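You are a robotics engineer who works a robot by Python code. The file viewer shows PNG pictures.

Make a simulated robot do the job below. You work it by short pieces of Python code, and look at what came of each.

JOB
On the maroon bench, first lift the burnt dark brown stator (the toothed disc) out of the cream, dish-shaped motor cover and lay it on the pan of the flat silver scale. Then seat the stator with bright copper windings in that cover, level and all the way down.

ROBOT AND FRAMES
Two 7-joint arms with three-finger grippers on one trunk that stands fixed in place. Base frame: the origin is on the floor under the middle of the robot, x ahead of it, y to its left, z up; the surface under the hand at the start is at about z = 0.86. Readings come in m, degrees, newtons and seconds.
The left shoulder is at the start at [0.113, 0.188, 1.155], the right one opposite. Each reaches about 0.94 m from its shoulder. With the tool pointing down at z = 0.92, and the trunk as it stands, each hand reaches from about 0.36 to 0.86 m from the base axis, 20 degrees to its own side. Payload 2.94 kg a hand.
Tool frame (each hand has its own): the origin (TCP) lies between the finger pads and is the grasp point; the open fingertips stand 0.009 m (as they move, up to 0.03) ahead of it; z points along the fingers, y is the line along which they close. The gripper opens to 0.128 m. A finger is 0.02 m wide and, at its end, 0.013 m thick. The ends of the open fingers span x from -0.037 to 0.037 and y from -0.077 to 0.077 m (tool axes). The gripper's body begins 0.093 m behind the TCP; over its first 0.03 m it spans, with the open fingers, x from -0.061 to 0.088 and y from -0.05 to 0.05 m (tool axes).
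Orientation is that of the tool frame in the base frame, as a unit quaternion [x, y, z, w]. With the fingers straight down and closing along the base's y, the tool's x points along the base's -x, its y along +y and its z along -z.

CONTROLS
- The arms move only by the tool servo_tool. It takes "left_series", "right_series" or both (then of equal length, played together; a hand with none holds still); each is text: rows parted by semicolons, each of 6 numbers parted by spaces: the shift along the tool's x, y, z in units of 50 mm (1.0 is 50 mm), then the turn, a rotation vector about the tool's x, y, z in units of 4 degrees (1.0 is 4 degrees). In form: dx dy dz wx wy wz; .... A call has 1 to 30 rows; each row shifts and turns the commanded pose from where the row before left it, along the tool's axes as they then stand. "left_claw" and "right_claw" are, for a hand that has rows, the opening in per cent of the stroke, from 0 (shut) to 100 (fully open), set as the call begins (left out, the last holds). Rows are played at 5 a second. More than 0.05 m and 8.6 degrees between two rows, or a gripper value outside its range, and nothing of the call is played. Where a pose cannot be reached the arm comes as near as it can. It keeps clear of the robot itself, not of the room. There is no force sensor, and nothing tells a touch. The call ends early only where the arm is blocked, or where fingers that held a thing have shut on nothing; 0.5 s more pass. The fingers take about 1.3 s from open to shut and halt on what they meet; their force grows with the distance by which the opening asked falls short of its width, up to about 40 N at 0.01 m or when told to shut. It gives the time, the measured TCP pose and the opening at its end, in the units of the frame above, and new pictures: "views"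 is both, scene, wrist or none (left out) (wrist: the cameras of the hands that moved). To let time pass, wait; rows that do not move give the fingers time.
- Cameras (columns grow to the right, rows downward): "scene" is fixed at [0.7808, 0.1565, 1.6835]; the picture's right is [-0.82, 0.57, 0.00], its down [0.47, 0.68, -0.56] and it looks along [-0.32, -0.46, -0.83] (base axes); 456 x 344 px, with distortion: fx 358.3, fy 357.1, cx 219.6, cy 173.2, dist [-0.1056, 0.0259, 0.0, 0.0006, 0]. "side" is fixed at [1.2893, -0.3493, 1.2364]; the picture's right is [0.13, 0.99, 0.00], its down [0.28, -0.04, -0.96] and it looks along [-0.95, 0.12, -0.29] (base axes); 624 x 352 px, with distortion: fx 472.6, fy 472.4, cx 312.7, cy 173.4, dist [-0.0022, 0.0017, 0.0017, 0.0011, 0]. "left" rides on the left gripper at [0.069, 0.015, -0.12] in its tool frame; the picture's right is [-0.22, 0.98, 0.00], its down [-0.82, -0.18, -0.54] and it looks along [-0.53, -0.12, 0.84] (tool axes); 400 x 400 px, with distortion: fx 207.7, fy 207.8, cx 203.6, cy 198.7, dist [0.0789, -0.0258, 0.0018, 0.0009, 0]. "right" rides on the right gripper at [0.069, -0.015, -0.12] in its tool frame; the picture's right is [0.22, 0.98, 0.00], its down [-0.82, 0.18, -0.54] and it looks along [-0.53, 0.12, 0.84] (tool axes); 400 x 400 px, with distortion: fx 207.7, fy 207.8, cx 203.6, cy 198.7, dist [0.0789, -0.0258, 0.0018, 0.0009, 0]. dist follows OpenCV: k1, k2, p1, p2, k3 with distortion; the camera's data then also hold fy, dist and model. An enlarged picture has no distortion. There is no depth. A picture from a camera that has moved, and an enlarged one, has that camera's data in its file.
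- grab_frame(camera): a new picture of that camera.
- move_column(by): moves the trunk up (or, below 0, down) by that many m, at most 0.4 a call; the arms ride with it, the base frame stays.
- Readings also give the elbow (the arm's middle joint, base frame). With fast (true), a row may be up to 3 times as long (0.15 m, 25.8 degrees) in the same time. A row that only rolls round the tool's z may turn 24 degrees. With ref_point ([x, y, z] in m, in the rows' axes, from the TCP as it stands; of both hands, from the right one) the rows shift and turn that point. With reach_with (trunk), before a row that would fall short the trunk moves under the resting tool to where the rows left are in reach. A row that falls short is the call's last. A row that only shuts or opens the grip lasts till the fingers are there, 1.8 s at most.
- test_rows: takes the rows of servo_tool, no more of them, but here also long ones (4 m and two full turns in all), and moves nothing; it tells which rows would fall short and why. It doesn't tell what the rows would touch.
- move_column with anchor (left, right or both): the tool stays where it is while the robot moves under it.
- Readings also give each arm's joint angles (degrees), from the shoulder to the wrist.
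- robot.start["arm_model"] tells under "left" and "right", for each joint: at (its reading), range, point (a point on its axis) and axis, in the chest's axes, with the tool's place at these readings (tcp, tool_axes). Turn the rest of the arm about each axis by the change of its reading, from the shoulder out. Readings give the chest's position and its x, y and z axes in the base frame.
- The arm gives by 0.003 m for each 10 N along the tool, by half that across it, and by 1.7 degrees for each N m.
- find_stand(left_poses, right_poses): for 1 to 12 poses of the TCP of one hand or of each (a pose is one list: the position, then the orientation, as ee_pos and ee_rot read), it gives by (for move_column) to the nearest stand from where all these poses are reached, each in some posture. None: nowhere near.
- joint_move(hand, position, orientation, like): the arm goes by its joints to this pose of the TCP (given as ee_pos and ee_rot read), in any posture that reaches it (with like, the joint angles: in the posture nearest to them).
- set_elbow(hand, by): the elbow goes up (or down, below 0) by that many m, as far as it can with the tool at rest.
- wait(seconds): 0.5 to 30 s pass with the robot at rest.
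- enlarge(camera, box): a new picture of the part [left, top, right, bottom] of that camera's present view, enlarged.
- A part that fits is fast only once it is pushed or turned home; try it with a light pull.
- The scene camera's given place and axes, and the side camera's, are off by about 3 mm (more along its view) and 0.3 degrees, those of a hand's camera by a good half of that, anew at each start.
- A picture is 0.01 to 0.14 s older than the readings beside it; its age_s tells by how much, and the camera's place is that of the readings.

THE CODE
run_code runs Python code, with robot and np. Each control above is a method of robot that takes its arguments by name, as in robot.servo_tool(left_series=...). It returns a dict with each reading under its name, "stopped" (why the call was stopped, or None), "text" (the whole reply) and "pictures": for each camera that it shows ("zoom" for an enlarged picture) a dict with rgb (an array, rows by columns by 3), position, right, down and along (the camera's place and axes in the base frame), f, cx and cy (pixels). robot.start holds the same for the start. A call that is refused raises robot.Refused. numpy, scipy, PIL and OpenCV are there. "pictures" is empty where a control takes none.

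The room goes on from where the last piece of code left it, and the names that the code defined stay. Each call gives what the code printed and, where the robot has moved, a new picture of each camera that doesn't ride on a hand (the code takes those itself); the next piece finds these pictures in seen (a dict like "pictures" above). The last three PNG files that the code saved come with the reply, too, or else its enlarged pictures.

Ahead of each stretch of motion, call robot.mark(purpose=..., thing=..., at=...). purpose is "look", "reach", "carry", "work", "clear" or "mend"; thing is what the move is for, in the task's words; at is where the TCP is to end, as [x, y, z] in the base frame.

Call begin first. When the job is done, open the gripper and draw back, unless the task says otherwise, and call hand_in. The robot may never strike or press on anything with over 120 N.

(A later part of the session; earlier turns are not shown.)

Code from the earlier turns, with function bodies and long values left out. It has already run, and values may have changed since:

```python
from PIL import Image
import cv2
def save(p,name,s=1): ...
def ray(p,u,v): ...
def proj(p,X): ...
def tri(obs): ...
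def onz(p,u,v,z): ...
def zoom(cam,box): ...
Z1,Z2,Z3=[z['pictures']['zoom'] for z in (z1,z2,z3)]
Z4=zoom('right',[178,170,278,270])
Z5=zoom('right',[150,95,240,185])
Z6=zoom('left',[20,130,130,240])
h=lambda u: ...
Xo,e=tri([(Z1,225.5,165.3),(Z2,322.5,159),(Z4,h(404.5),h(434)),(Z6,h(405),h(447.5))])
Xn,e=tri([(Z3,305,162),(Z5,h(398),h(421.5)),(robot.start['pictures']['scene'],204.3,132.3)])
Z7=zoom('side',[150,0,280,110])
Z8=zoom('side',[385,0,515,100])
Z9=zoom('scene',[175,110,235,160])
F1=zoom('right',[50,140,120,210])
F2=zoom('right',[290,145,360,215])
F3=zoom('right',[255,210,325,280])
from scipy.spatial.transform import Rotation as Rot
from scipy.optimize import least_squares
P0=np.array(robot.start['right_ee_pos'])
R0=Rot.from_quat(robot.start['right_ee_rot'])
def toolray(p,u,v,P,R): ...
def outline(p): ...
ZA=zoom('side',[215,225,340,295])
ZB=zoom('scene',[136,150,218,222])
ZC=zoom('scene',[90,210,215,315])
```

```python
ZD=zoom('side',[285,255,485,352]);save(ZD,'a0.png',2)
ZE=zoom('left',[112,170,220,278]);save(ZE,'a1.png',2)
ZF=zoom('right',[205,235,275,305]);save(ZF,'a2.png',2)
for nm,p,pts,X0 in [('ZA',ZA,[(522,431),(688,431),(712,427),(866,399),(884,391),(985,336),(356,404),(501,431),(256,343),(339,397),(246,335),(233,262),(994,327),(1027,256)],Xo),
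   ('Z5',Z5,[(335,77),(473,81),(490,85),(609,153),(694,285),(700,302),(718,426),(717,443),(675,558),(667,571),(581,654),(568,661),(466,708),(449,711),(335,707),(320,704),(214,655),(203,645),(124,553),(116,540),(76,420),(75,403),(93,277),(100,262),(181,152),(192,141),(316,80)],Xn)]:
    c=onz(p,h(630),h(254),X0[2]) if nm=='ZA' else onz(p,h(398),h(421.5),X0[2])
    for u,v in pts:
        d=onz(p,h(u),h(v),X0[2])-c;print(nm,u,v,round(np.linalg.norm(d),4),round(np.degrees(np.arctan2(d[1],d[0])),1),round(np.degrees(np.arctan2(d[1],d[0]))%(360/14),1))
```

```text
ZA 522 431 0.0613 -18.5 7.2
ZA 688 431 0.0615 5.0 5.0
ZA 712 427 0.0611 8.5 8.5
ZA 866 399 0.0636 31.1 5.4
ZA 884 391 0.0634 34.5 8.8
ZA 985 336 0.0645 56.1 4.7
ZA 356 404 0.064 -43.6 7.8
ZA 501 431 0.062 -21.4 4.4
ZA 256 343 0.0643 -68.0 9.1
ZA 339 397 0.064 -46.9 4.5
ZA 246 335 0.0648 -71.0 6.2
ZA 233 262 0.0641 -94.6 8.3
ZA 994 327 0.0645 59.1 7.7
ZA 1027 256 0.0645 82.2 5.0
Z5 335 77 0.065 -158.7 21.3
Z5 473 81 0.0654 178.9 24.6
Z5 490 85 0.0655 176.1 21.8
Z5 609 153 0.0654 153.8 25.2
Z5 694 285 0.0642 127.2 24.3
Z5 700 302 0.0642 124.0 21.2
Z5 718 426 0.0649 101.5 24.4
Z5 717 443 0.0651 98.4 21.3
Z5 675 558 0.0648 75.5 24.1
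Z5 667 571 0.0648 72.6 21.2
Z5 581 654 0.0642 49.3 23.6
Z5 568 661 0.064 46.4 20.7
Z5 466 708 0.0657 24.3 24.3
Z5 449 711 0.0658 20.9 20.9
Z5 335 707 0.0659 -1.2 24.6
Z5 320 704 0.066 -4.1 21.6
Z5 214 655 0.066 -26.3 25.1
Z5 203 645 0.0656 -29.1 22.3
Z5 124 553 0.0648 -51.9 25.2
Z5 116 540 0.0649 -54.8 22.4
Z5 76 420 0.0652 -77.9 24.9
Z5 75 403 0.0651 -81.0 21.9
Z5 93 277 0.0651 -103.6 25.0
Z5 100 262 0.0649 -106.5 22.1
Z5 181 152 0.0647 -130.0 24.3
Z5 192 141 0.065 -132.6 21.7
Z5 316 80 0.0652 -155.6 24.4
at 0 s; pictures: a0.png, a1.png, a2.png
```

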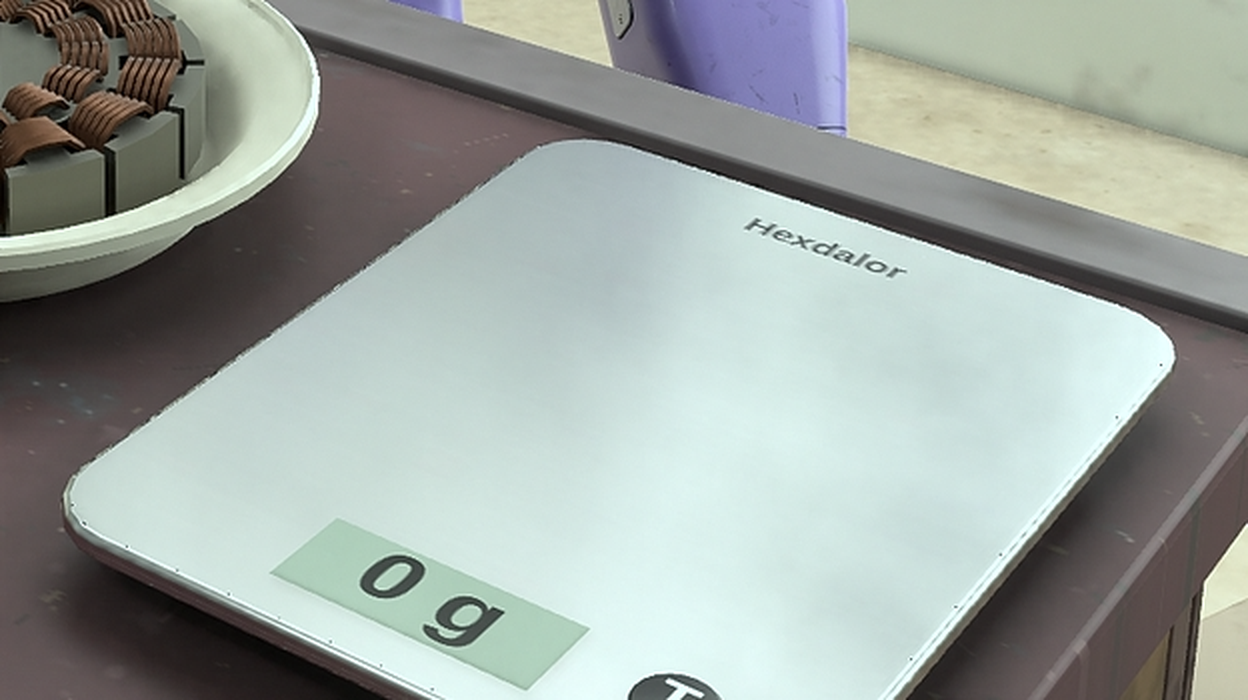

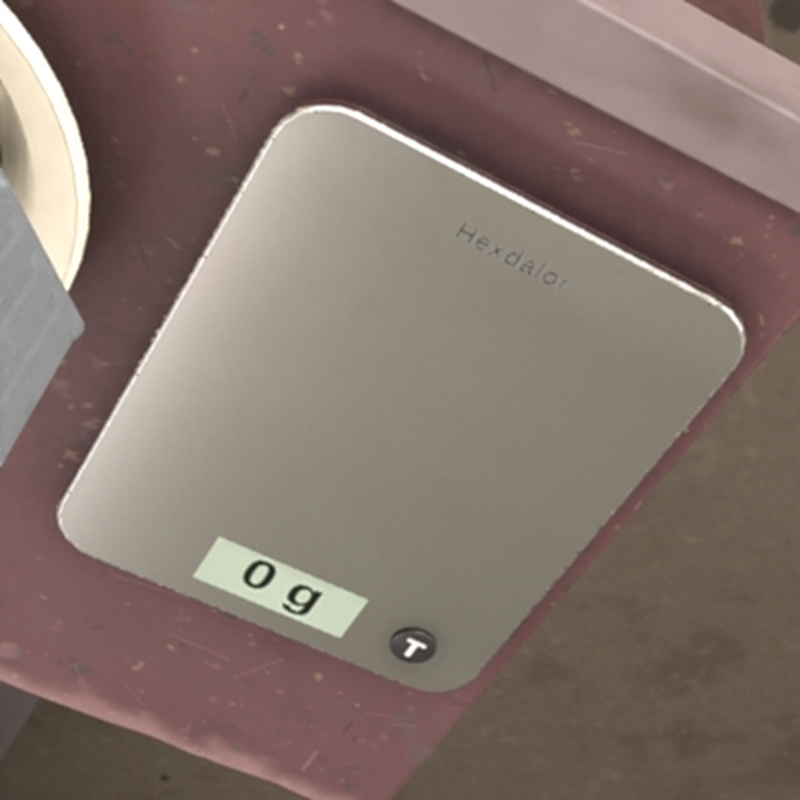

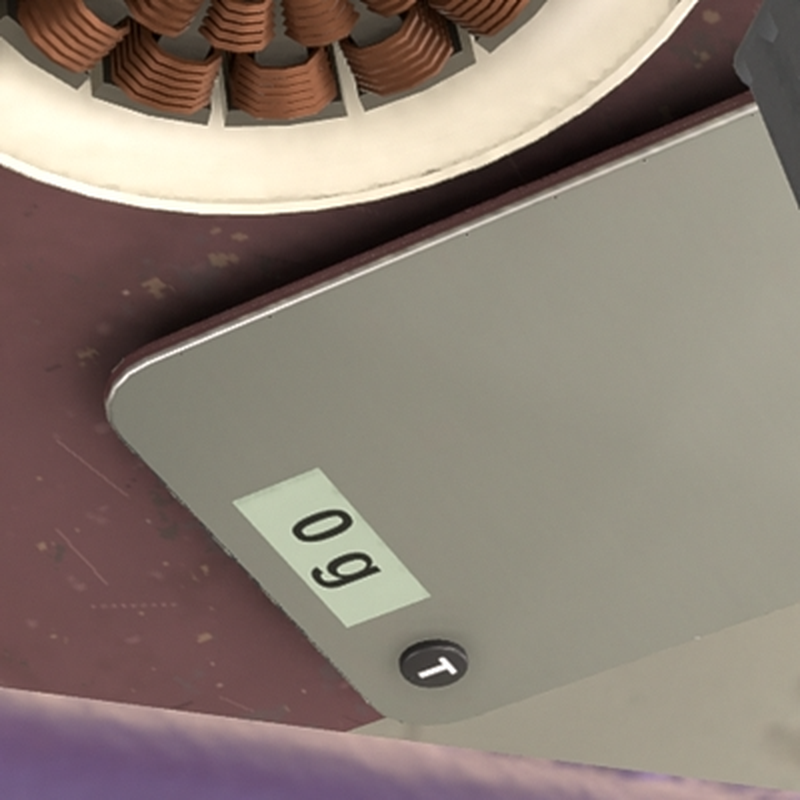

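```python
CAM=['scene','side','left','right']
for p in (Z1,Z9,ZB,ZC): p['cam']='scene'
for p in (Z2,Z3,Z7,Z8,ZA,ZD): p['cam']='side'
for p in (Z6,ZE): p['cam']='left'
for p in (Z4,Z5,ZF,F1,F2,F3): p['cam']='right'
def corr(p,c):
    M=np.stack([p['right'],p['down'],p['along']],1)
    M2=M@Rot.from_rotvec(c[3:]).as_matrix()
    q=dict(p);q['position']=np.array(p['position'])+M@c[:3];q['right'],q['down'],q['along']=M2.T
    return q
H=lambda L:h(np.array(L,float))
teeth=[(ZA,0,H([(522,431),(688,431),(712,427),(866,399),(884,391),(985,336),(356,404),(501,431),(256,343),(339,397),(246,335),(233,262),(994,327),(1027,256),(581,97),(723,96),(425,125),(871,122),(992,184),(288,188)])),
 (ZB,0,H([(349,497),(444,511),(455,511),(546,487),(554,482),(632,431),(638,423),(685,355),(682,265),(679,257),(636,193),(630,186),(558,142),(548,137),(463,124),(452,124),(364,146),(354,150),(280,201),(274,208),(226,281),(223,290),(217,368),(219,376),(258,447),(264,454)])),
 (Z4,0,H([(171,452),(172,461),(640,409),(640,418),(616,492),(611,500),(557,554),(548,560),(468,594),(456,596),(374,604),(362,603),(281,583),(271,578),(209,530),(205,523),(180,379),(184,371),(622,334),(617,326)])),
 (Z5,1,H([(335,77),(473,81),(490,85),(609,153),(694,285),(700,302),(718,426),(717,443),(675,558),(667,571),(581,654),(568,661),(466,708),(449,711),(335,707),(320,704),(214,655),(203,645),(124,553),(116,540),(76,420),(75,403),(93,277),(100,262),(181,152),(192,141),(316,80)])),
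 (Z9,1,H([(419,567),(738,405),(741,395),(756,304),(753,290),(711,205),(703,199),(622,133),(607,128),(496,97),(481,95),(365,108),(352,112),(248,160),(238,167),(168,247),(165,256),(143,344),(143,354),(181,446),(188,457),(274,526),(286,534),(405,566)]))]
cent=[(ZA,0,H([630,254])),(ZB,0,H([453,316.5])),(Z4,0,H([404.5,434])),(Z6,0,H([405,447.5])),(Z5,1,H([398,421.5])),(Z9,1,H([450,323])),(Z3,1,np.array([305,162.]))]
disp=[(ZC,H([(293,216),(234,207),(180,358),(243,369)])),(ZD,H([(336,519),(270,572),(528,690),(590,628)])),(ZE,H([(219,537),(192,576),(342,638),(368,599)])),(ZF,H([(319,467),(233,501),(346,627),(431,596)]))]
pads=[(F1,H([601,148]),[.01,-.0642,.009]),(F1,H([614,476]),[-.01,-.0642,.009]),(F2,H([288,116]),[.037,.0642,.009]),(F2,H([127,431]),[.017,.0642,.009]),(F3,H([284,128]),[-.017,.0642,.009]),(F3,H([168,351]),[-.037,.0642,.009])]
def corners(s,R,g):
    a=s[3]+np.arange(14)*2*np.pi/14;a=np.r_[a-g,a+g]
    return np.stack([s[0]+R*np.cos(a),s[1]+R*np.sin(a),np.full(28,s[2])],1)
def unpack(x):
    return {c:x[6*i:6*i+6] for i,c in enumerate(CAM)},x[24:32].reshape(2,4),x[32],x[33],np.c_[x[34:42].reshape(4,2),np.full(4,x[42])]
def res(x):
    C,S,R,g,D=unpack(x);r=[]
    for c in CAM:
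        s=1 if c in('scene','side') else .6
        r+=list(C[c]/(s*np.array([.002,.002,.005,.004,.004,.004])))
    for p,k,uv in teeth:
        q=proj(corr(p,C[p['cam']]),corners(S[k],R,g))
        j=np.argmin(((uv[:,None]-q[None])**2).sum(2),1);r+=list((uv-q[j]).ravel())
    for p,k,uv in cent: r+=list(3*(uv-proj(corr(p,C[p['cam']]),S[k][:3])[0]))
    for p,uv in disp: r+=list(2*(uv-proj(corr(p,C[p['cam']]),D)).ravel())
    for p,uv,t in pads: r+=list(.3*(uv-proj(corr(p,C['right']),P0+R0.apply(t))[0]))
    return np.array(r)
D0=np.array([tri([(p,*uv[i]) for p,uv in disp])[0] for i in range(4)]);print(D0)
x0=np.r_[np.zeros(24),Xo,np.radians(6.5),Xn,np.radians(23),.065,np.radians(1.5),D0[:,:2].ravel(),D0[:,2].mean()]
tt=teeth;teeth=[];x1=least_squares(res,x0,x_scale=.001).x;x1[[27,31,32,33]]=x0[[27,31,32,33]];teeth=tt
sol=least_squares(res,x1,x_scale=.001,loss='soft_l1')
C,S,Rs,g,D=unpack(sol.x);sd=np.sqrt(np.diag(np.linalg.inv(sol.jac.T@sol.jac)))
print(C,S,Rs,np.degrees(g),np.degrees(S[:,3]),D,sep='\n');print(sd[24:34],np.std(sol.fun))
def overlay(p,sets,name,s=2):
    im=cv2.resize(p['rgb'],None,fx=s,fy=s,interpolation=cv2.INTER_CUBIC).copy()
    q=corr(p,C[p['cam']])
    for X,col in sets:
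        for u,v in proj(q,X):
            if abs(u)<5000 and abs(v)<5000: cv2.circle(im,(int(round((u+.5)*s-.5)),int(round((v+.5)*s-.5))),1,col,-1)
    Image.fromarray(im).save(name)
def circ(c,r,z,n=120):
    a=np.linspace(0,2*np.pi,n,endpoint=False);return np.stack([c[0]+r*np.cos(a),c[1]+r*np.sin(a),np.full(n,z)],1)
for i,p in enumerate((ZA,ZB,Z4)):
    overlay(p,[(corners(S[0],Rs,g),(255,0,0)),(corners(S[0],Rs,g)-[0,0,.02],(0,255,0)),(circ(S[0],.095,S[0][2]-.005),(0,0,255))],f'a{i}.png')
```

```text
[[ 0.7738 -0.251   0.8804]
 [ 0.7903 -0.2676  0.8805]
 [ 0.8326 -0.2252  0.8808]
 [ 0.8154 -0.2086  0.8806]]
{'scene': array([ 0.0017,  0.0013,  0.0013, -0.001 , -0.0004,  0.0042]), 'side': array([-0.    ,  0.0035, -0.0011,  0.0054, -0.0019,  0.0014]), 'left': array([-0.0008, -0.0007, -0.001 ,  0.0034, -0.0017,  0.0002]), 'right': array([ 0.0016, -0.0023,  0.004 ,  0.0009,  0.0002,  0.001 ])}
[[ 0.5852 -0.319   0.8958  0.1119]
 [ 0.4265 -0.4253  0.8859  0.4025]]
0.06444690433986128
1.4810989198303235
[ 6.4087 23.0614]
[[ 0.7718 -0.2516  0.8782]
 [ 0.7883 -0.2681  0.8782]
 [ 0.8308 -0.2258  0.8782]
 [ 0.8137 -0.2092  0.8782]]
[0.001  0.0006 0.0013 0.002  0.0006 0.0005 0.0013 0.0019 0.0002 0.0009] 1.2916101287824302
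at 0 s; pictures: a0.png, a1.png, a2.png
```

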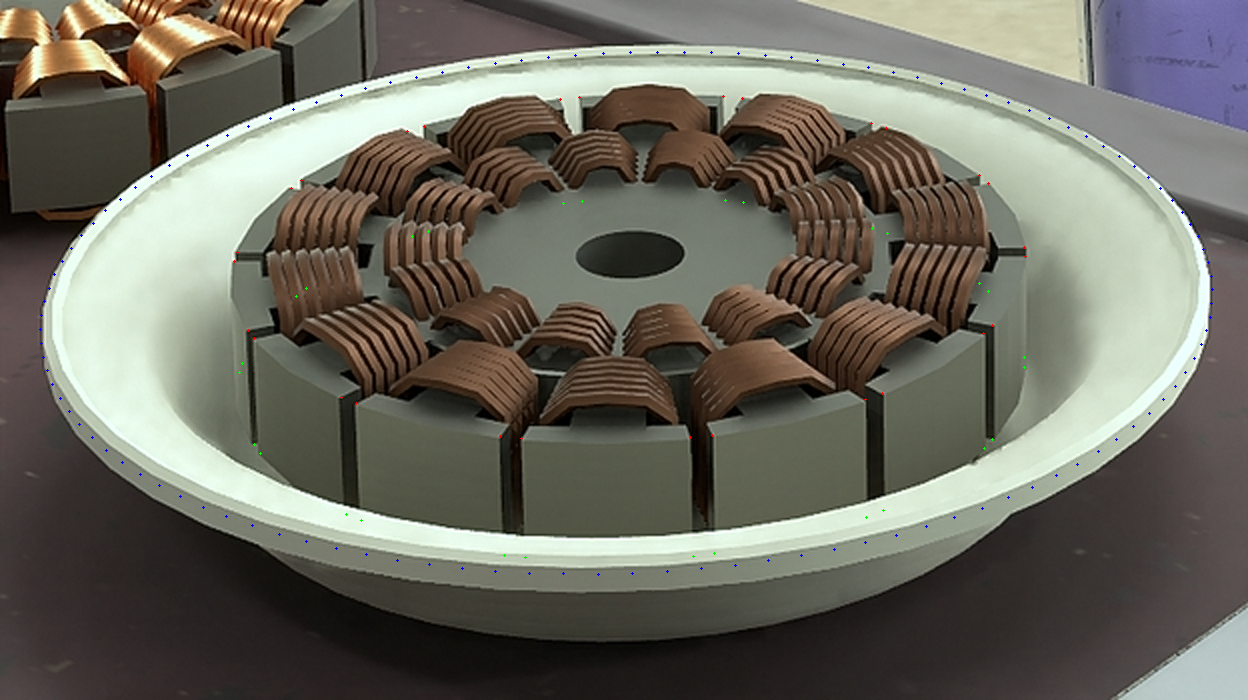

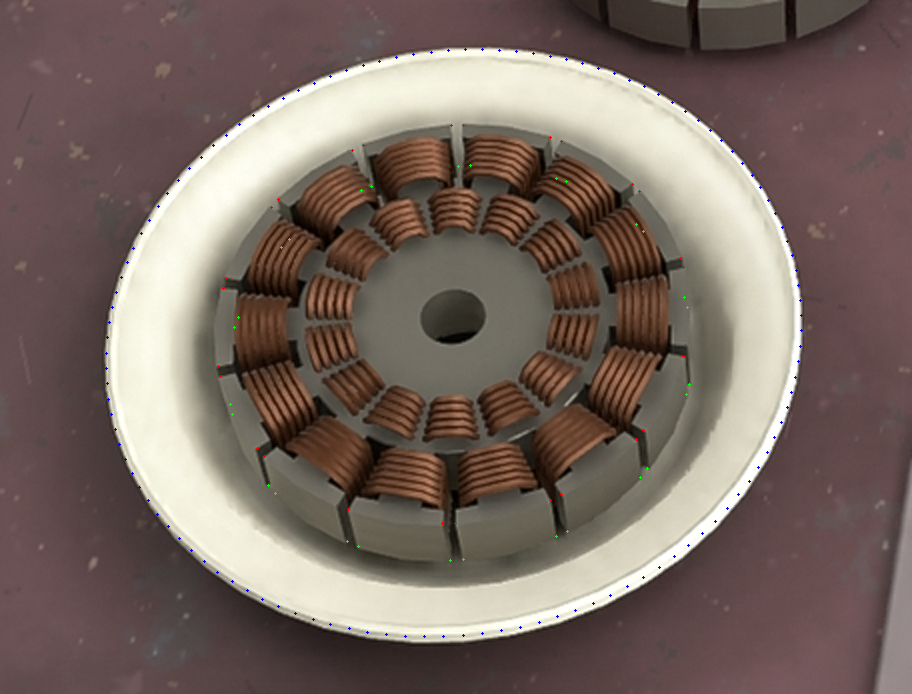

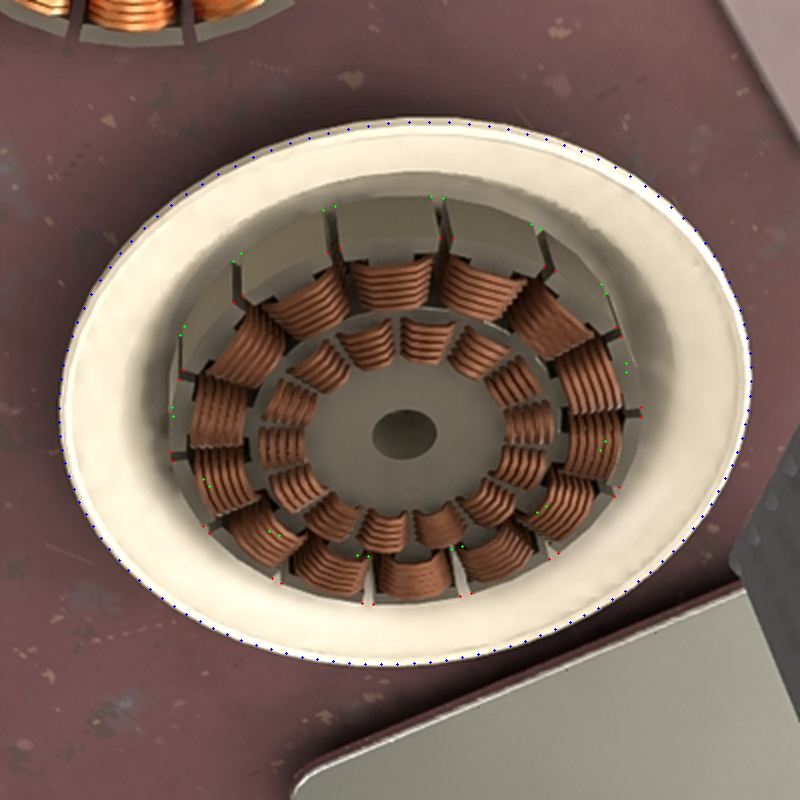

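```python
t2=[]
for p,k,uv in teeth:
    q=proj(corr(p,C[p['cam']]),corners(S[k],Rs,g));d=np.sqrt(((uv[:,None]-q[None])**2).sum(2)).min(1)
    t2.append((p,k,uv[d<2]));print(len(uv),(d<2).sum())
teeth=t2
sol=least_squares(res,sol.x,x_scale=.001,loss='soft_l1')
C,S,Rs,g,D=unpack(sol.x);print(C,S,Rs,np.degrees(S[:,3]),D,np.std(sol.fun),sep='\n')
cc=lambda p:corr(p,C[p['cam']])
for nm,p,u,v in [('Z4 inner',Z4,400,172),('Z4 inner',Z4,300,189),('ZB inner',ZB,440,587),('Z6 inner',Z6,400,194),('ZA bottom',ZA,630,641),('ZA bottomL',ZA,262,548),('ZA bottomR',ZA,1008,515),('ZA rim inner near',ZA,630,537),('ZA rim low',ZA,630,591),('ZA rim far',ZA,640,45),('ZA lip far',ZA,640,63),('ZA shade L',ZA,160,370),('ZA shade R',ZA,1100,350),('ZB shadeL',ZB,180,360),('ZB shadeR',ZB,737,340)]:
    print(nm,[(round(dz,3),round(float(np.linalg.norm((onz(cc(p),h(u),h(v),S[0][2]+dz)-S[0][:3])[:2])),4)) for dz in (-.004,-.008,-.012,-.016,-.02,-.03,-.036)])
for i,p in enumerate((ZA,ZB,Z6)):
    im=p['rgb'].astype(float).mean(2);im=np.clip((im-170)/85,0,1)**2*255
    Image.fromarray(im.astype(np.uint8)).resize((im.shape[1]*2,im.shape[0]*2),Image.LANCZOS).save(f'a{i}.png')
for u,v in [(258,78),(797,160),(708,612),(100,506),(187,430)]: print(onz(cc(ZC),h(u),h(v),D[0,2]))
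```

```text
20 13
26 19
20 18
27 22
24 21
{'scene': array([ 0.0009,  0.0003,  0.0012, -0.0024,  0.0003,  0.0036]), 'side': array([ 0.0002,  0.0024, -0.0019,  0.0036, -0.0017,  0.0015]), 'left': array([-0.0006, -0.0008, -0.0008,  0.0028, -0.0012,  0.0005]), 'right': array([ 0.0016, -0.0023,  0.004 ,  0.0004,  0.0005,  0.0008])}
[[ 0.5855 -0.3188  0.8954  0.1116]
 [ 0.4268 -0.4252  0.8854  0.4026]]
0.06457049929912281
[ 6.3948 23.0645]
[[ 0.7722 -0.2513  0.8781]
 [ 0.7887 -0.2678  0.8781]
 [ 0.8312 -0.2255  0.8781]
 [ 0.8142 -0.2088  0.8781]]
0.7613679554844818
Z4 inner [(-0.004, 0.0815), (-0.008, 0.0791), (-0.012, 0.0767), (-0.016, 0.0743), (-0.02, 0.0719), (-0.03, 0.0659), (-0.036, 0.0624)]
Z4 inner [(-0.004, 0.0823), (-0.008, 0.08), (-0.012, 0.0776), (-0.016, 0.0753), (-0.02, 0.073), (-0.03, 0.0672), (-0.036, 0.0637)]
ZB inner [(-0.004, 0.0809), (-0.008, 0.0788), (-0.012, 0.0766), (-0.016, 0.0745), (-0.02, 0.0724), (-0.03, 0.0671), (-0.036, 0.064)]
Z6 inner [(-0.004, 0.0807), (-0.008, 0.0785), (-0.012, 0.0764), (-0.016, 0.0744), (-0.02, 0.0724), (-0.03, 0.0678), (-0.036, 0.0653)]
ZA bottom [(-0.004, 0.1154), (-0.008, 0.1085), (-0.012, 0.1016), (-0.016, 0.0948), (-0.02, 0.0879), (-0.03, 0.0706), (-0.036, 0.0603)]
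ZA bottomL [(-0.004, 0.1007), (-0.008, 0.0951), (-0.012, 0.0897), (-0.016, 0.0846), (-0.02, 0.0798), (-0.03, 0.0697), (-0.036, 0.0654)]
ZA bottomR [(-0.004, 0.1003), (-0.008, 0.0947), (-0.012, 0.0893), (-0.016, 0.0842), (-0.02, 0.0794), (-0.03, 0.0694), (-0.036, 0.0651)]
ZA rim inner near [(-0.004, 0.086), (-0.008, 0.0787), (-0.012, 0.0715), (-0.016, 0.0643), (-0.02, 0.057), (-0.03, 0.0389), (-0.036, 0.0281)]
ZA rim low [(-0.004, 0.1016), (-0.008, 0.0945), (-0.012, 0.0875), (-0.016, 0.0804), (-0.02, 0.0734), (-0.03, 0.0557), (-0.036, 0.0451)]
ZA rim far [(-0.004, 0.0958), (-0.008, 0.1051), (-0.012, 0.1145), (-0.016, 0.1239), (-0.02, 0.1332), (-0.03, 0.1566), (-0.036, 0.1706)]
ZA lip far [(-0.004, 0.0875), (-0.008, 0.0968), (-0.012, 0.1061), (-0.016, 0.1153), (-0.02, 0.1246), (-0.03, 0.1477), (-0.036, 0.1616)]
ZA shade L [(-0.004, 0.0788), (-0.008, 0.0773), (-0.012, 0.0767), (-0.016, 0.0768), (-0.02, 0.0778), (-0.03, 0.0835), (-0.036, 0.089)]
ZA shade R [(-0.004, 0.0806), (-0.008, 0.0786), (-0.012, 0.0773), (-0.016, 0.0769), (-0.02, 0.0772), (-0.03, 0.0815), (-0.036, 0.0862)]
ZB shadeL [(-0.004, 0.0749), (-0.008, 0.0755), (-0.012, 0.0762), (-0.016, 0.077), (-0.02, 0.0779), (-0.03, 0.0804), (-0.036, 0.0821)]
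ZB shadeR [(-0.004, 0.0776), (-0.008, 0.0773), (-0.012, 0.0771), (-0.016, 0.0769), (-0.02, 0.0769), (-0.03, 0.0771), (-0.036, 0.0774)]
[ 0.7576 -0.3116  0.8781]
[ 0.6037 -0.1609  0.8781]
[ 0.7215 -0.0393  0.8781]
[ 0.8771 -0.1926  0.8781]
[ 0.8405 -0.1997  0.8781]
at 0 s; pictures: a0.png, a1.png, a2.png
```

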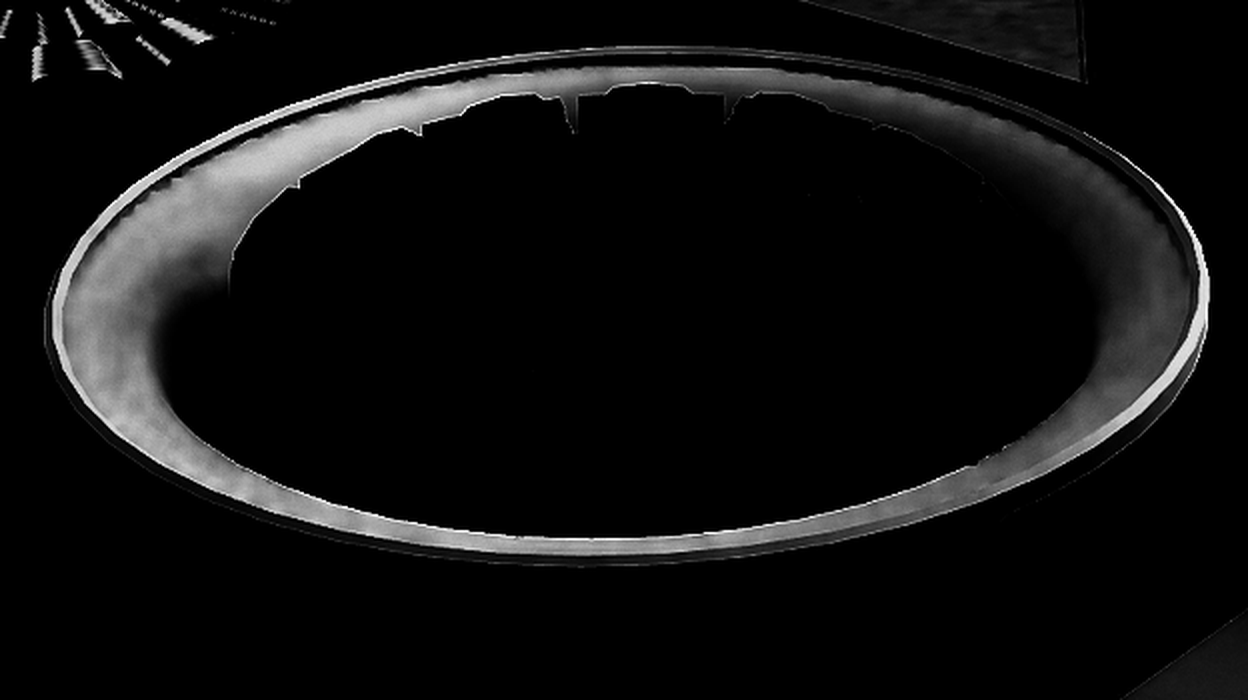

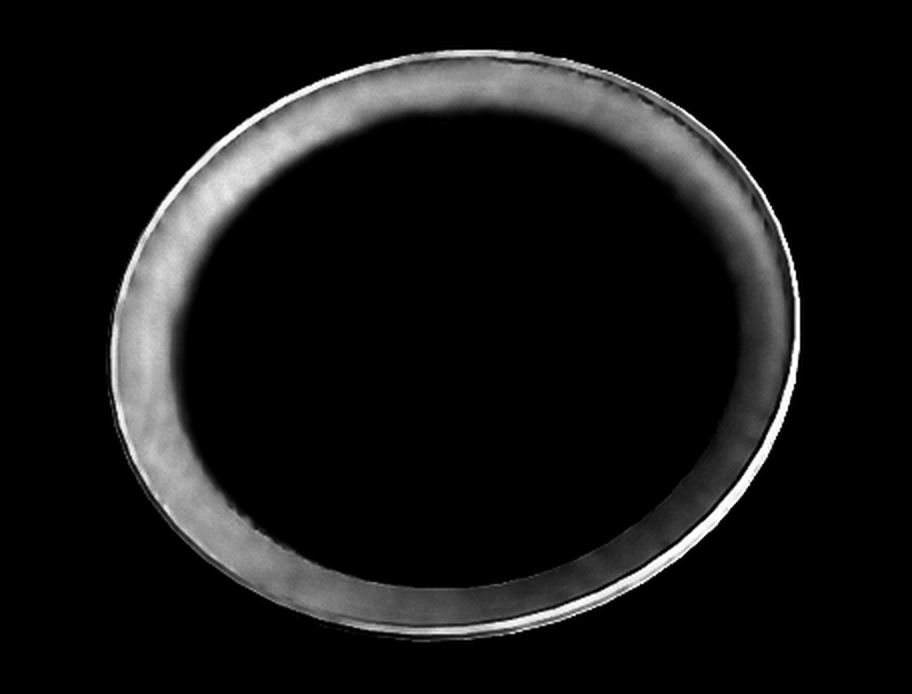

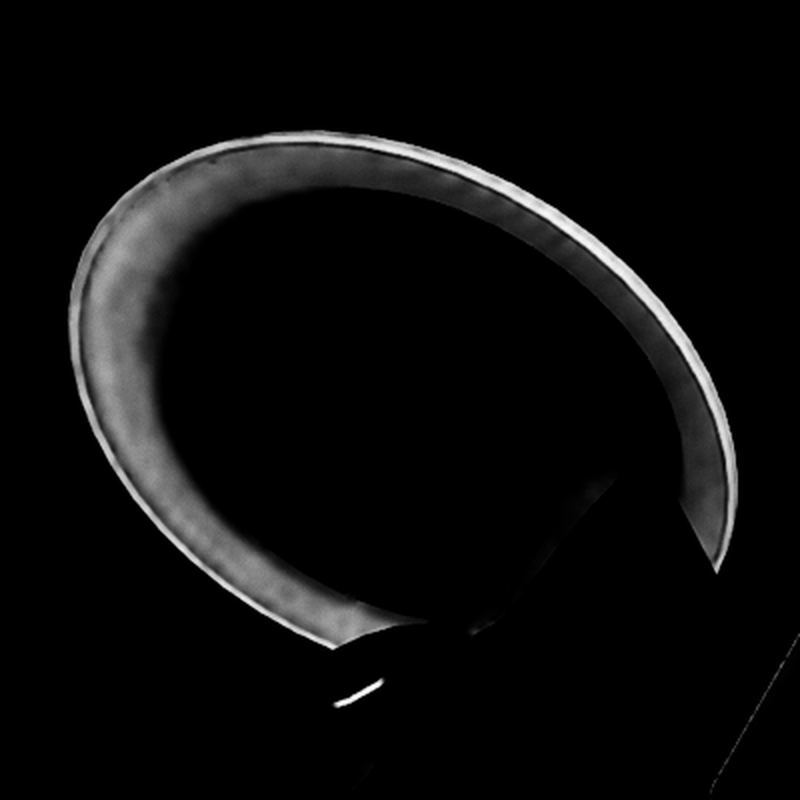

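```python
from scipy.spatial.transform import Slerp
from math import comb
def down(yaw): return Rot.from_euler('z',yaw,degrees=True)*Rot.from_quat([0,1,0,0])
def rows_from(P,R,poses):
    out=[]
    for p,r in poses:
        d=R.inv().apply(np.array(p)-P)/.05;w=np.degrees((R.inv()*r).as_rotvec())/4
        out.append(' '.join(f'{v:.5f}' for v in np.r_[d,w]));P,R=np.array(p),r
    return '; '.join(out)
def bez(ctrl,Ra,Rb,n):
    ctrl=np.array(ctrl,float);m=len(ctrl)-1;t=np.linspace(0,1,400)
    B=sum(comb(m,i)*((1-t)**(m-i)*t**i)[:,None]*ctrl[i] for i in range(m+1))
    s=np.r_[0,np.cumsum(np.linalg.norm(np.diff(B,axis=0),axis=1))];s/=s[-1]
    u=np.arange(1,n+1)/n;u=(1-np.cos(np.pi*u))/2
    sl=Slerp([0,1],Rot.concatenate([Ra,Rb]))
    return [(np.array([np.interp(a,s,B[:,k]) for k in range(3)]),sl(min(1,a))) for a in u]
cmdP,cmdR=P0.copy(),R0
last=robot.start
def go(poses,claw=None,views='none'):
    global cmdP,cmdR,last
    kw=dict(right_series=rows_from(cmdP,cmdR,poses))
    if views!='none': kw['views']=views
    if claw is not None: kw['right_claw']=claw
    r=robot.servo_tool(**kw);last=r
    cmdP,cmdR=np.array(poses[-1][0]),poses[-1][1]
    print('stopped',r['stopped'],'t',r['time_s'],'pos',r['right_ee_pos'],'err mm',(np.array(r['right_ee_pos'])-cmdP)*1e3,'rot err',np.degrees((Rot.from_quat(r['right_ee_rot'])*cmdR.inv()).as_rotvec()),'w',r['right_gripper_width'],r['right_joint angles'],r['right_elbow'],r['chest position'])
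    return r
Ro=down(6.4);Rn=down(-2.65)
hovO=S[0][:3]-Ro.apply([0,.00115,0])+[0,0,.009+.014]
path1=bez([P0,[hovO[0]-.03,hovO[1]-.015,1.09],[hovO[0],hovO[1],1.02],hovO],R0,Ro,15)
print(np.array([p for p,r in path1]))
print(robot.test_rows(right_series=rows_from(P0,R0,path1))['text'])
scale=np.array([.733,-.169,.8781])
allp=[(hovO,Ro),(hovO-[0,0,.02],Ro),(hovO+[0,0,.04],Ro),(scale+[0,0,.07],Ro),(scale+[0,0,.028],Ro),(scale+[0,0,.09],Ro),(S[1][:3]+[0,0,.07],Rn),(S[1][:3],Rn),(S[1][:3]+[0,0,.07],Rn),(hovO+[0,0,.04],Ro),(hovO-[0,0,.02],Ro)]
print(robot.test_rows(right_series=rows_from(P0,R0,allp))['text'])
pr=dict(robot.start['pictures']['right'],cam='right')
for u,v in [(255,217),(385,143),(255,245),(160,297)]: print(onz(cc(pr),h(u),h(v),.91),onz(cc(pr),h(u),h(v),.88))
```

```text
[[ 0.3814 -0.4201  1.1347]
 [ 0.3913 -0.4152  1.1321]
 [ 0.4073 -0.4074  1.1275]
 [ 0.4285 -0.397   1.1207]
 [ 0.4538 -0.3846  1.1112]
 [ 0.4817 -0.371   1.0986]
 [ 0.5103 -0.357   1.0819]
 [ 0.537  -0.3439  1.0604]
 [ 0.5587 -0.3332  1.034 ]
 [ 0.5733 -0.326   1.0047]
 [ 0.581  -0.3222  0.9763]
 [ 0.5843 -0.3206  0.952 ]
 [ 0.5854 -0.32    0.9336]
 [ 0.5857 -0.3199  0.9223]
 [ 0.5857 -0.3199  0.9184]]
every row is in reach
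right hand would fall short: row 4, 5, 6, 7 (row 4: the arm would meet the robot's body; short by 0.084 m and 0.0 degrees; another posture of the arm reaches the last pose; with reach_with the robot looks for a place from which the rows are in reach)
[ 0.3894 -0.5351  0.91  ] [ 0.3964 -0.5438  0.88  ]
[ 0.3219 -0.4482  0.91  ] [ 0.323  -0.4493  0.88  ]
[ 0.4098 -0.535   0.91  ] [ 0.4187 -0.5437  0.88  ]
[ 0.4696 -0.6099  0.91  ] [ 0.4837 -0.6252  0.88  ]
at 0 s; pictures: scene, side
```

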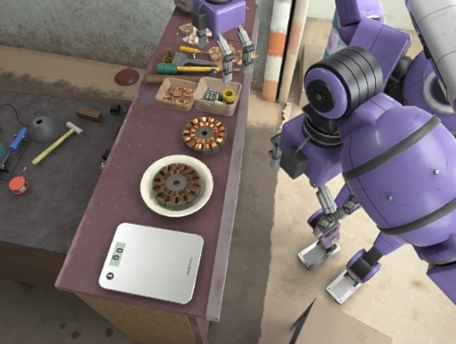

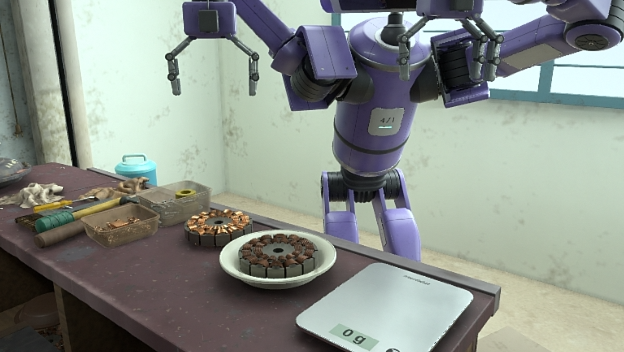

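```python
PL0=np.array(robot.start['left_ee_pos']);RL0=Rot.from_quat(robot.start['left_ee_rot'])
for yaw in (6.4,-19.3,-45):
    r=down(yaw)
    print(yaw,robot.test_rows(left_series=rows_from(PL0,RL0,[(p,r) for p,_ in allp[:6]]))['text'])
for d in ([0,.08,0],[0,.12,0],[0,.16,0],[-.03,.2,0]):
    print(d,robot.test_rows(left_series=rows_from(PL0,RL0,[(PL0+d,RL0)]*len(allp)),right_series=rows_from(P0,R0,allp))['text'])
print(robot.test_rows(right_series=rows_from(P0,R0,allp[6:]))['text'])
```

```text
6.4 left hand would fall short: row 1, 2, 3, 4, 5, 6 (row 1: the arm would meet the robot's body; short by 0.025 m and 0.0 degrees; no clear posture reaches the last pose from here; it does with the tool turned by [-30.0, -3.0, 0.0] degrees about the base axes; with reach_with the robot looks for a place from which the rows are in reach)
-19.3 left hand would fall short: row 1, 2, 3, 4, 5, 6 (row 1: the arm would meet the robot's body; short by 0.025 m and 1.0 degrees; no clear posture reaches the last pose from here; it does with the tool turned by [-10.0, -28.0, 0.0] degrees about the base axes; with reach_with the robot looks for a place from which the rows are in reach)
-45 left hand would fall short: row 1, 2, 3, 4, 5, 6 (row 1: the arm would meet the robot's body; short by 0.025 m and 3.0 degrees; no clear posture reaches the last pose from here; it does with the tool turned by [0.0, -30.0, 0.0] degrees about the base axes; with reach_with the robot looks for a place from which the rows are in reach)
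[0, 0.08, 0] right hand would fall short: row 4, 5, 6, 7 (row 4: the arm would meet the robot's body; short by 0.084 m and 0.0 degrees; another posture of the arm reaches the last pose; with reach_with the robot looks for a place from which the rows are in reach)
[0, 0.12, 0] right hand would fall short: row 4, 5, 6, 7 (row 4: the arm would meet the robot's body; short by 0.084 m and 0.0 degrees; another posture of the arm reaches the last pose; with reach_with the robot looks for a place from which the rows are in reach)
[0, 0.16, 0] right hand would fall short: row 4, 5, 6, 7 (row 4: the arm would meet the robot's body; short by 0.084 m and 0.0 degrees; another posture of the arm reaches the last pose; with reach_with the robot looks for a place from which the rows are in reach)
[-0.03, 0.2, 0] right hand would fall short: row 4, 5, 6, 7 (row 4: the arm would meet the robot's body; short by 0.084 m and 0.0 degrees; another posture of the arm reaches the last pose; with reach_with the robot looks for a place from which the rows are in reach)
every row is in reach
at 0 s; pictures: scene, side
```

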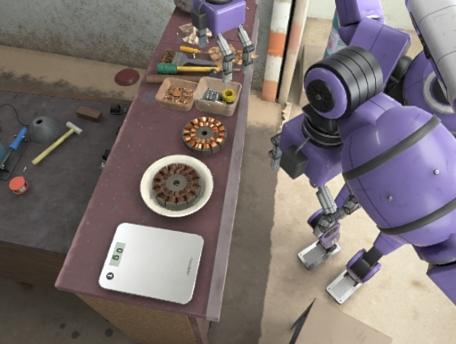

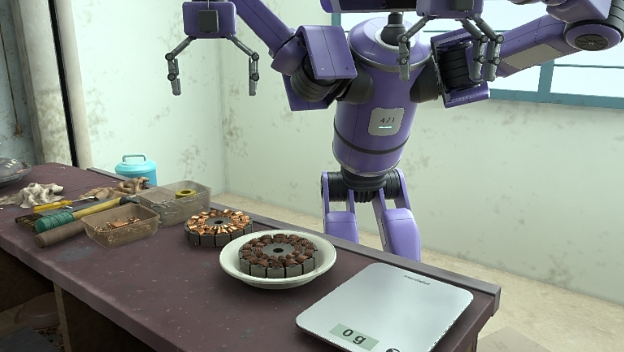

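```python
AM=robot.start['arm_model'];CP=np.array(robot.start['chest position']);CA=np.array(robot.start['chest axes'])
def fk(q,hand='right',CP=CP,CA=CA):
    m=AM[hand];R=np.eye(3);t=np.zeros(3);pts=[]
    for a,p,ax,qq in zip(m['at'],m['point'],m['axis'],q):
        p=np.array(p);pts.append(R@p+t)
        r=Rot.from_rotvec(np.array(ax)/np.linalg.norm(ax)*np.radians(qq-a)).as_matrix()
        t=t+R@(p-r@p);R=R@r
    return CP+CA.T@(R@m['tcp']+t),CA.T@R@np.array(m['tool_axes']).T,CP+np.array(pts)@CA
def ik(q,P,R,hand='right'):
    rg=np.array(AM[hand]['range'])
    def f(x):
        p,r,_=fk(x,hand);return np.r_[(p-P)*1e3,Rot.from_matrix(r@R.as_matrix().T).as_rotvec()*300,(x-q)*.02]
    return least_squares(f,np.clip(q,rg[:,0]+.1,rg[:,1]-.1),bounds=rg.T).x
q=np.array(AM['right']['at']);print(fk(q))
for p,r in path1: q=ik(q,p,r)
for p,r in allp: q=ik(q,p,r);print(p,q.round(0),fk(q)[2][3])
for yaw in (-45,-19.3,6.4,32,58):
    print(yaw,robot.test_rows(right_series=rows_from(P0,R0,path1+allp[1:3]+[(p,down(yaw)) for p,_ in allp[3:5]]))['text'])
print(robot.find_stand(right_poses=[list(p)+list(r.as_quat()) for p,r in allp])['text'])
print(robot.find_stand(left_poses=[list(p)+list(r.as_quat()) for p,r in allp[:6]])['text'])
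```

```text
(array([ 0.3783, -0.4214,  1.137 ]), array([[-1.    ,  0.0009,  0.0005],
       [ 0.0009,  1.    ,  0.0002],
       [-0.0005,  0.0002, -1.    ]]), array([[ 0.0812, -0.1256,  1.1358],
       [ 0.105 , -0.1946,  1.1362],
       [ 0.0771, -0.268 ,  1.212 ],
       [ 0.0421, -0.4447,  1.3949],
       [ 0.1535, -0.4517,  1.4036],
       [ 0.3781, -0.4214,  1.375 ],
       [ 0.3781, -0.4214,  1.32  ]]))
[ 0.5857 -0.3199  0.9184] [-16. 147.  21.  94. 134. -53.  13.] [ 0.3123 -0.3921  1.3405]
[ 0.5857 -0.3199  0.8984] [-19. 147.  23.  94. 133. -51.  14.] [ 0.3195 -0.3931  1.3305]
[ 0.5857 -0.3199  0.9584] [-11. 145.  22.  94. 134. -59.  13.] [ 0.2965 -0.3998  1.3508]
[ 0.733  -0.169   0.9481] [-56. 147.  90.  79. 102. -74.  31.] [ 0.365  -0.4017  1.2203]
[ 0.733  -0.169   0.9061] [-60. 147.  90.  80. 100. -70.  32.] [ 0.3652 -0.4058  1.2047]
[ 0.733  -0.169   0.9681] [-55. 147.  90.  78. 103. -76.  31.] [ 0.3645 -0.3999  1.2276]
[ 0.4268 -0.4252  0.9554] [-59. 100.  86. 116. 102. -80.  29.] [ 0.1161 -0.5466  1.2441]
[ 0.4268 -0.4252  0.8854] [-64. 103.  79. 116.  97. -69.  30.] [ 0.134  -0.5446  1.2411]
[ 0.4268 -0.4252  0.9554] [-59. 100.  87. 116. 102. -80.  29.] [ 0.1161 -0.5465  1.2445]
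[ 0.5857 -0.3199  0.9584] [-57. 130.  89.  92. 103. -82.  27.] [ 0.2895 -0.4772  1.2332]
[ 0.5857 -0.3199  0.8984] [-62. 132.  86.  92. 101. -75.  27.] [ 0.2972 -0.4752  1.2171]
-45 right hand would fall short: row 18, 19 (row 18: joint 2 at its end (1 is at the shoulder); short by 0.105 m and 25.0 degrees; the last pose is in reach with the trunk moved by 0.05 m; with reach_with the robot looks for a place from which the rows are in reach)
-19.3 right hand would fall short: row 18, 19 (row 18: joint 2 at its end (1 is at the shoulder); short by 0.105 m and 12.0 degrees; the last pose is in reach with the trunk moved by 0.05 m; with reach_with the robot looks for a place from which the rows are in reach)
6.4 right hand would fall short: row 18, 19 (row 18: joint 2 at its end (1 is at the shoulder); short by 0.105 m and 0.0 degrees; the last pose is in reach with the trunk moved by 0.05 m; with reach_with the robot looks for a place from which the rows are in reach)
32 right hand would fall short: row 18, 19 (row 18: joint 2 at its end (1 is at the shoulder); short by 0.105 m and 12.0 degrees; the last pose is in reach with the trunk moved by 0.05 m; with reach_with the robot looks for a place from which the rows are in reach)
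58 right hand would fall short: row 18, 19 (row 18: joint 2 at its end (1 is at the shoulder); short by 0.105 m and 25.0 degrees; the last pose is in reach with the trunk moved by 0.05 m; with reach_with the robot looks for a place from which the rows are in reach)
by: 0.1
by: None
at 0 s; pictures: scene, side
```

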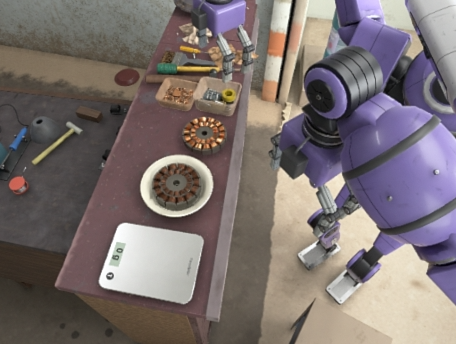

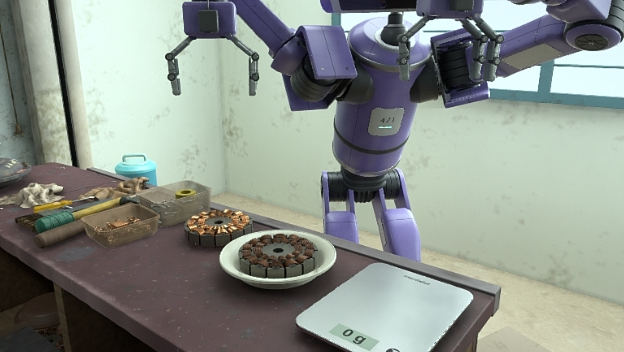

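```python
for p,r in allp[:8]: print(p,robot.find_stand(right_poses=[list(p)+list(r.as_quat())])['text'])
rg=np.array(AM['right']['range']);rng=np.random.default_rng(0)
for nm,(p,r) in [('cover',allp[1]),('scale',allp[4]),('copper',allp[7])]:
    sols=[]
    for i in range(50):
        q=ik(rng.uniform(rg[:,0],rg[:,1]),p,r);f=fk(q)
        if np.linalg.norm(f[0]-p)<.002 and np.linalg.norm(f[1]-r.as_matrix())<.02:
            sols.append((np.minimum(q-rg[:,0],rg[:,1]-q).min(),q,f[2][3]))
    sols.sort(key=lambda s:-s[0]);print(nm)
    for s in sols[:12]: print(round(s[0]),s[1].round(0),s[2])
```

```text
[ 0.5857 -0.3199  0.9184] by: 0.0
[ 0.5857 -0.3199  0.8984] by: 0.0
[ 0.5857 -0.3199  0.9584] by: 0.0
[ 0.733  -0.169   0.9481] by: 0.1
[ 0.733  -0.169   0.9061] by: 0.1
[ 0.733  -0.169   0.9681] by: 0.1
[ 0.4268 -0.4252  0.9554] by: 0.0
[ 0.4268 -0.4252  0.8854] by: 0.0
cover
38 [111.  89. -85. 102.  98. -77.  31.] [ 0.3058 -0.4948  1.2068]
35 [105.  89. -77. 102.  96. -80.  31.] [ 0.3046 -0.498   1.1926]
31 [ 95.  87. -64. 102.  93. -84.  32.] [ 0.3032 -0.5014  1.1693]
25 [ 84.  84. -48. 101.  89. -90.  32.] [ 0.3023 -0.503   1.136 ]
24 [ 140.   86. -123.  101.  107.  -65.   28.] [ 0.3149 -0.4702  1.2704]
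23 [  81.   83.  -44.  101.  -92.   92. -148.] [ 0.3022 -0.5026  1.1253]
22 [141.   1. 125. 101.  80.  73. 106.] [ 0.4354 -0.0329  1.2311]
22 [ 130.   88. -110.  102.  -77.   70. -150.] [ 0.3108 -0.4816  1.2467]
20 [136.  -3. 118. 102. -95. -79. -75.] [ 0.4366 -0.0232  1.1964]
18 [130.  -5. 110. 102.  90.  86. 105.] [ 0.4364 -0.018   1.1581]
15 [118.  -8.  94. 102.  99.  99. 106.] [ 0.4325 -0.0231  1.0879]
14 [ -47.  133.   66.   93.  -72.   69. -154.] [ 0.3011 -0.4629  1.2483]
scale
41 [ 128.   55. -105.   66.  112.  -74.   27.] [ 0.4448 -0.3253  1.224 ]
36 [ 131.   54. -111.   66.  116.  -72.   26.] [ 0.4448 -0.3187  1.2356]
33 [119.  56. -87.  66. 100. -82.  30.] [ 0.4447 -0.34    1.1827]
21 [ 120.   56.  -88.   66.  -79.   82. -151.] [ 0.4447 -0.3393  1.1862]
20 [ 106.   53.  -61.   66.  -97.   95. -150.] [ 0.4441 -0.3419  1.1209]
18 [ 130.   55. -110.   66.  -65.   72. -154.] [ 0.4448 -0.3204  1.233 ]
18 [133.  -5. 114.  66. -96. -85. -39.] [ 0.4342 -0.0148  1.1727]
18 [132.  -5. 113.  66. -95. -85. -39.] [ 0.4342 -0.0143  1.1692]
16 [127.  -7. 102.  66.  94.  91. 141.] [ 0.4335 -0.0134  1.1377]
15 [118.  -8.  86.  66. 106. 100. 142.] [ 0.4332 -0.0219  1.095 ]
12 [ 140.   49. -132.   66.  -47.   63. -160.] [ 0.4446 -0.2845  1.2758]
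9 [ 143.   47. -138.   66.  -41.   61. -163.] [ 0.4444 -0.2715  1.2858]
copper
27 [-29. 101.  49. 117.  95. -75.  31.] [ 0.1267 -0.5532  1.2095]
27 [-27. 101.  47. 117.  95. -75.  31.] [ 0.1262 -0.5538  1.2068]
23 [ -22.  100.   44.  117.  -85.   76. -149.] [ 0.125  -0.5551  1.2005]
23 [ -27.  101.   48.  117.  -85.   75. -149.] [ 0.1263 -0.5536  1.2076]
23 [ 46. 123. -39. 121. 107. -56.  27.] [ 0.1555 -0.5148  1.3029]
22 [   8.   87.   26.  119.  -93.   93. -148.] [ 0.1183 -0.5613  1.1088]
22 [133.  10. 117. 122.  89.  76.  81.] [ 0.4644 -0.0992  1.2019]
22 [ 131.  118. -115.  122.   94.  -71.   30.] [ 0.1298 -0.5456  1.2288]
22 [ 79. 118. -67. 122. 101. -64.  29.] [ 0.1414 -0.5339  1.2668]
22 [ 87. 118. -74. 122. 100. -65.  30.] [ 0.1395 -0.5363  1.2611]
22 [ 118.  118. -102.  122.   95.  -69.   30.] [ 0.1328 -0.5432  1.2394]
22 [ 110.  118.  -96.  122.  -84.   68. -150.] [ 0.1343 -0.5418  1.2446]
at 0 s; pictures: scene, side
```

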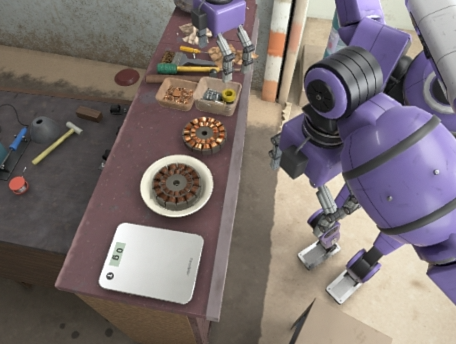

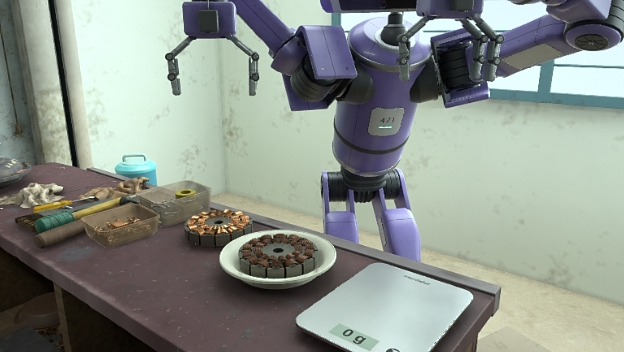

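```python
qq=list(Ro.as_quat())
for x in (.55,.62,.68,.733,.78):
    print(x,[robot.find_stand(right_poses=[[x,y,.93]+qq])['text'] for y in (-.3,-.25,-.21,-.169,-.1)])
print(robot.find_stand(right_poses=[[.733,-.169,.93]+qq],left_poses=[[.4876,.15,1.1678,0,1,0,0]])['text'])
qa=np.array(AM['right']['at'])
tgt=hovO+[0,0,.07]
qb=ik(np.array([111,89,-85,102,98,-77,31.]),tgt,Ro);print(qb)
for t in np.linspace(0,1,9):
    f=fk(qa+(qb-qa)*t);print(f[0],f[1][:,2],f[2][3])
```

```text
0.55 ['by: 0.0', 'by: 0.0', 'by: 0.0', 'by: 0.0', 'by: 0.0']
0.62 ['by: 0.0', 'by: 0.0', 'by: 0.0', 'by: 0.0', 'by: 0.0']
0.68 ['by: 0.0', 'by: 0.0', 'by: 0.0', 'by: 0.0', 'by: 0.1']
0.733 ['by: 0.0', 'by: 0.1', 'by: 0.1', 'by: 0.1', 'by: 0.1']
0.78 ['by: None', 'by: None', 'by: None', 'by: None', 'by: None']
by: 0.1
[118.5673  90.8531 -81.2092 100.6207 102.5019 -87.9629  30.0093]
[ 0.3783 -0.4214  1.137 ] [ 0.0005  0.0002 -1.    ] [ 0.0421 -0.4447  1.3949]
[ 0.3942 -0.4347  1.1138] [ 0.0196  0.0608 -0.9979] [ 0.0535 -0.4781  1.3609]
[ 0.4147 -0.4394  1.0879] [ 0.0256  0.1096 -0.9936] [ 0.0734 -0.5044  1.3273]
[ 0.4392 -0.4354  1.0616] [ 0.021   0.1432 -0.9894] [ 0.1011 -0.5231  1.2962]
[ 0.4668 -0.4232  1.0372] [ 0.0092  0.1585 -0.9873] [ 0.1351 -0.5337  1.2695]
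[ 0.4962 -0.4039  1.0165] [-0.0048  0.1527 -0.9882] [ 0.1738 -0.5359  1.2488]
[ 0.5264 -0.3791  1.0009] [-0.0153  0.1243 -0.9921] [ 0.2151 -0.5299  1.2352]
[ 0.5564 -0.3505  0.9913] [-0.0157  0.0729 -0.9972] [ 0.257  -0.516   1.2294]
[ 0.5857 -0.3199  0.9884] [ 0. -0. -1.] [ 0.2971 -0.4947  1.2316]
at 0 s; pictures: scene, side
```

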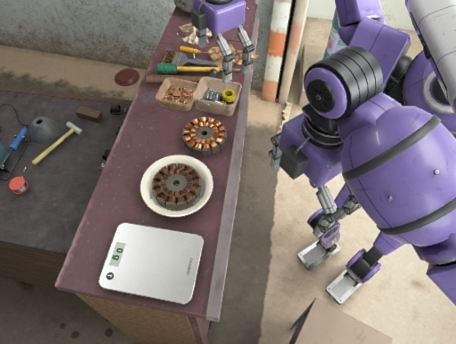

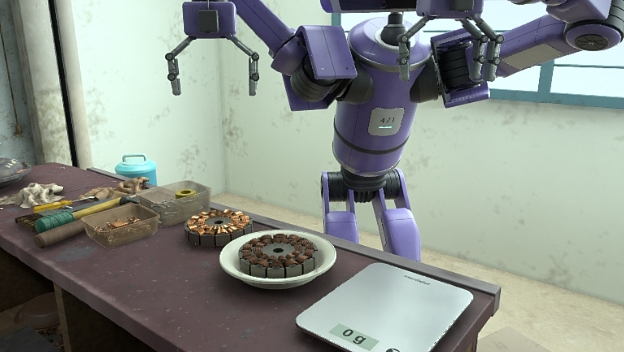

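```python
m=np.array([1,-1,1]);Rm=down(-6.4)
print(robot.test_rows(left_series=rows_from(PL0,RL0,[(p*m,Rm) for p,_ in allp]))['text'])
for x in (.68,.733,.78):
    print(x,[robot.find_stand(left_poses=[[x,-y,.93]+list(Rm.as_quat())])['text'] for y in (-.3,-.25,-.21,-.169,-.1)])
```

```text
every row is in reach
0.68 ['by: -0.1', 'by: -0.1', 'by: 0.0', 'by: 0.0', 'by: -0.1']
0.733 ['by: -0.1', 'by: -0.1', 'by: -0.1', 'by: -0.1', 'by: -0.1']
0.78 ['by: -0.1', 'by: -0.1', 'by: -0.1', 'by: -0.1', 'by: -0.1']
at 0 s; pictures: scene, side
```

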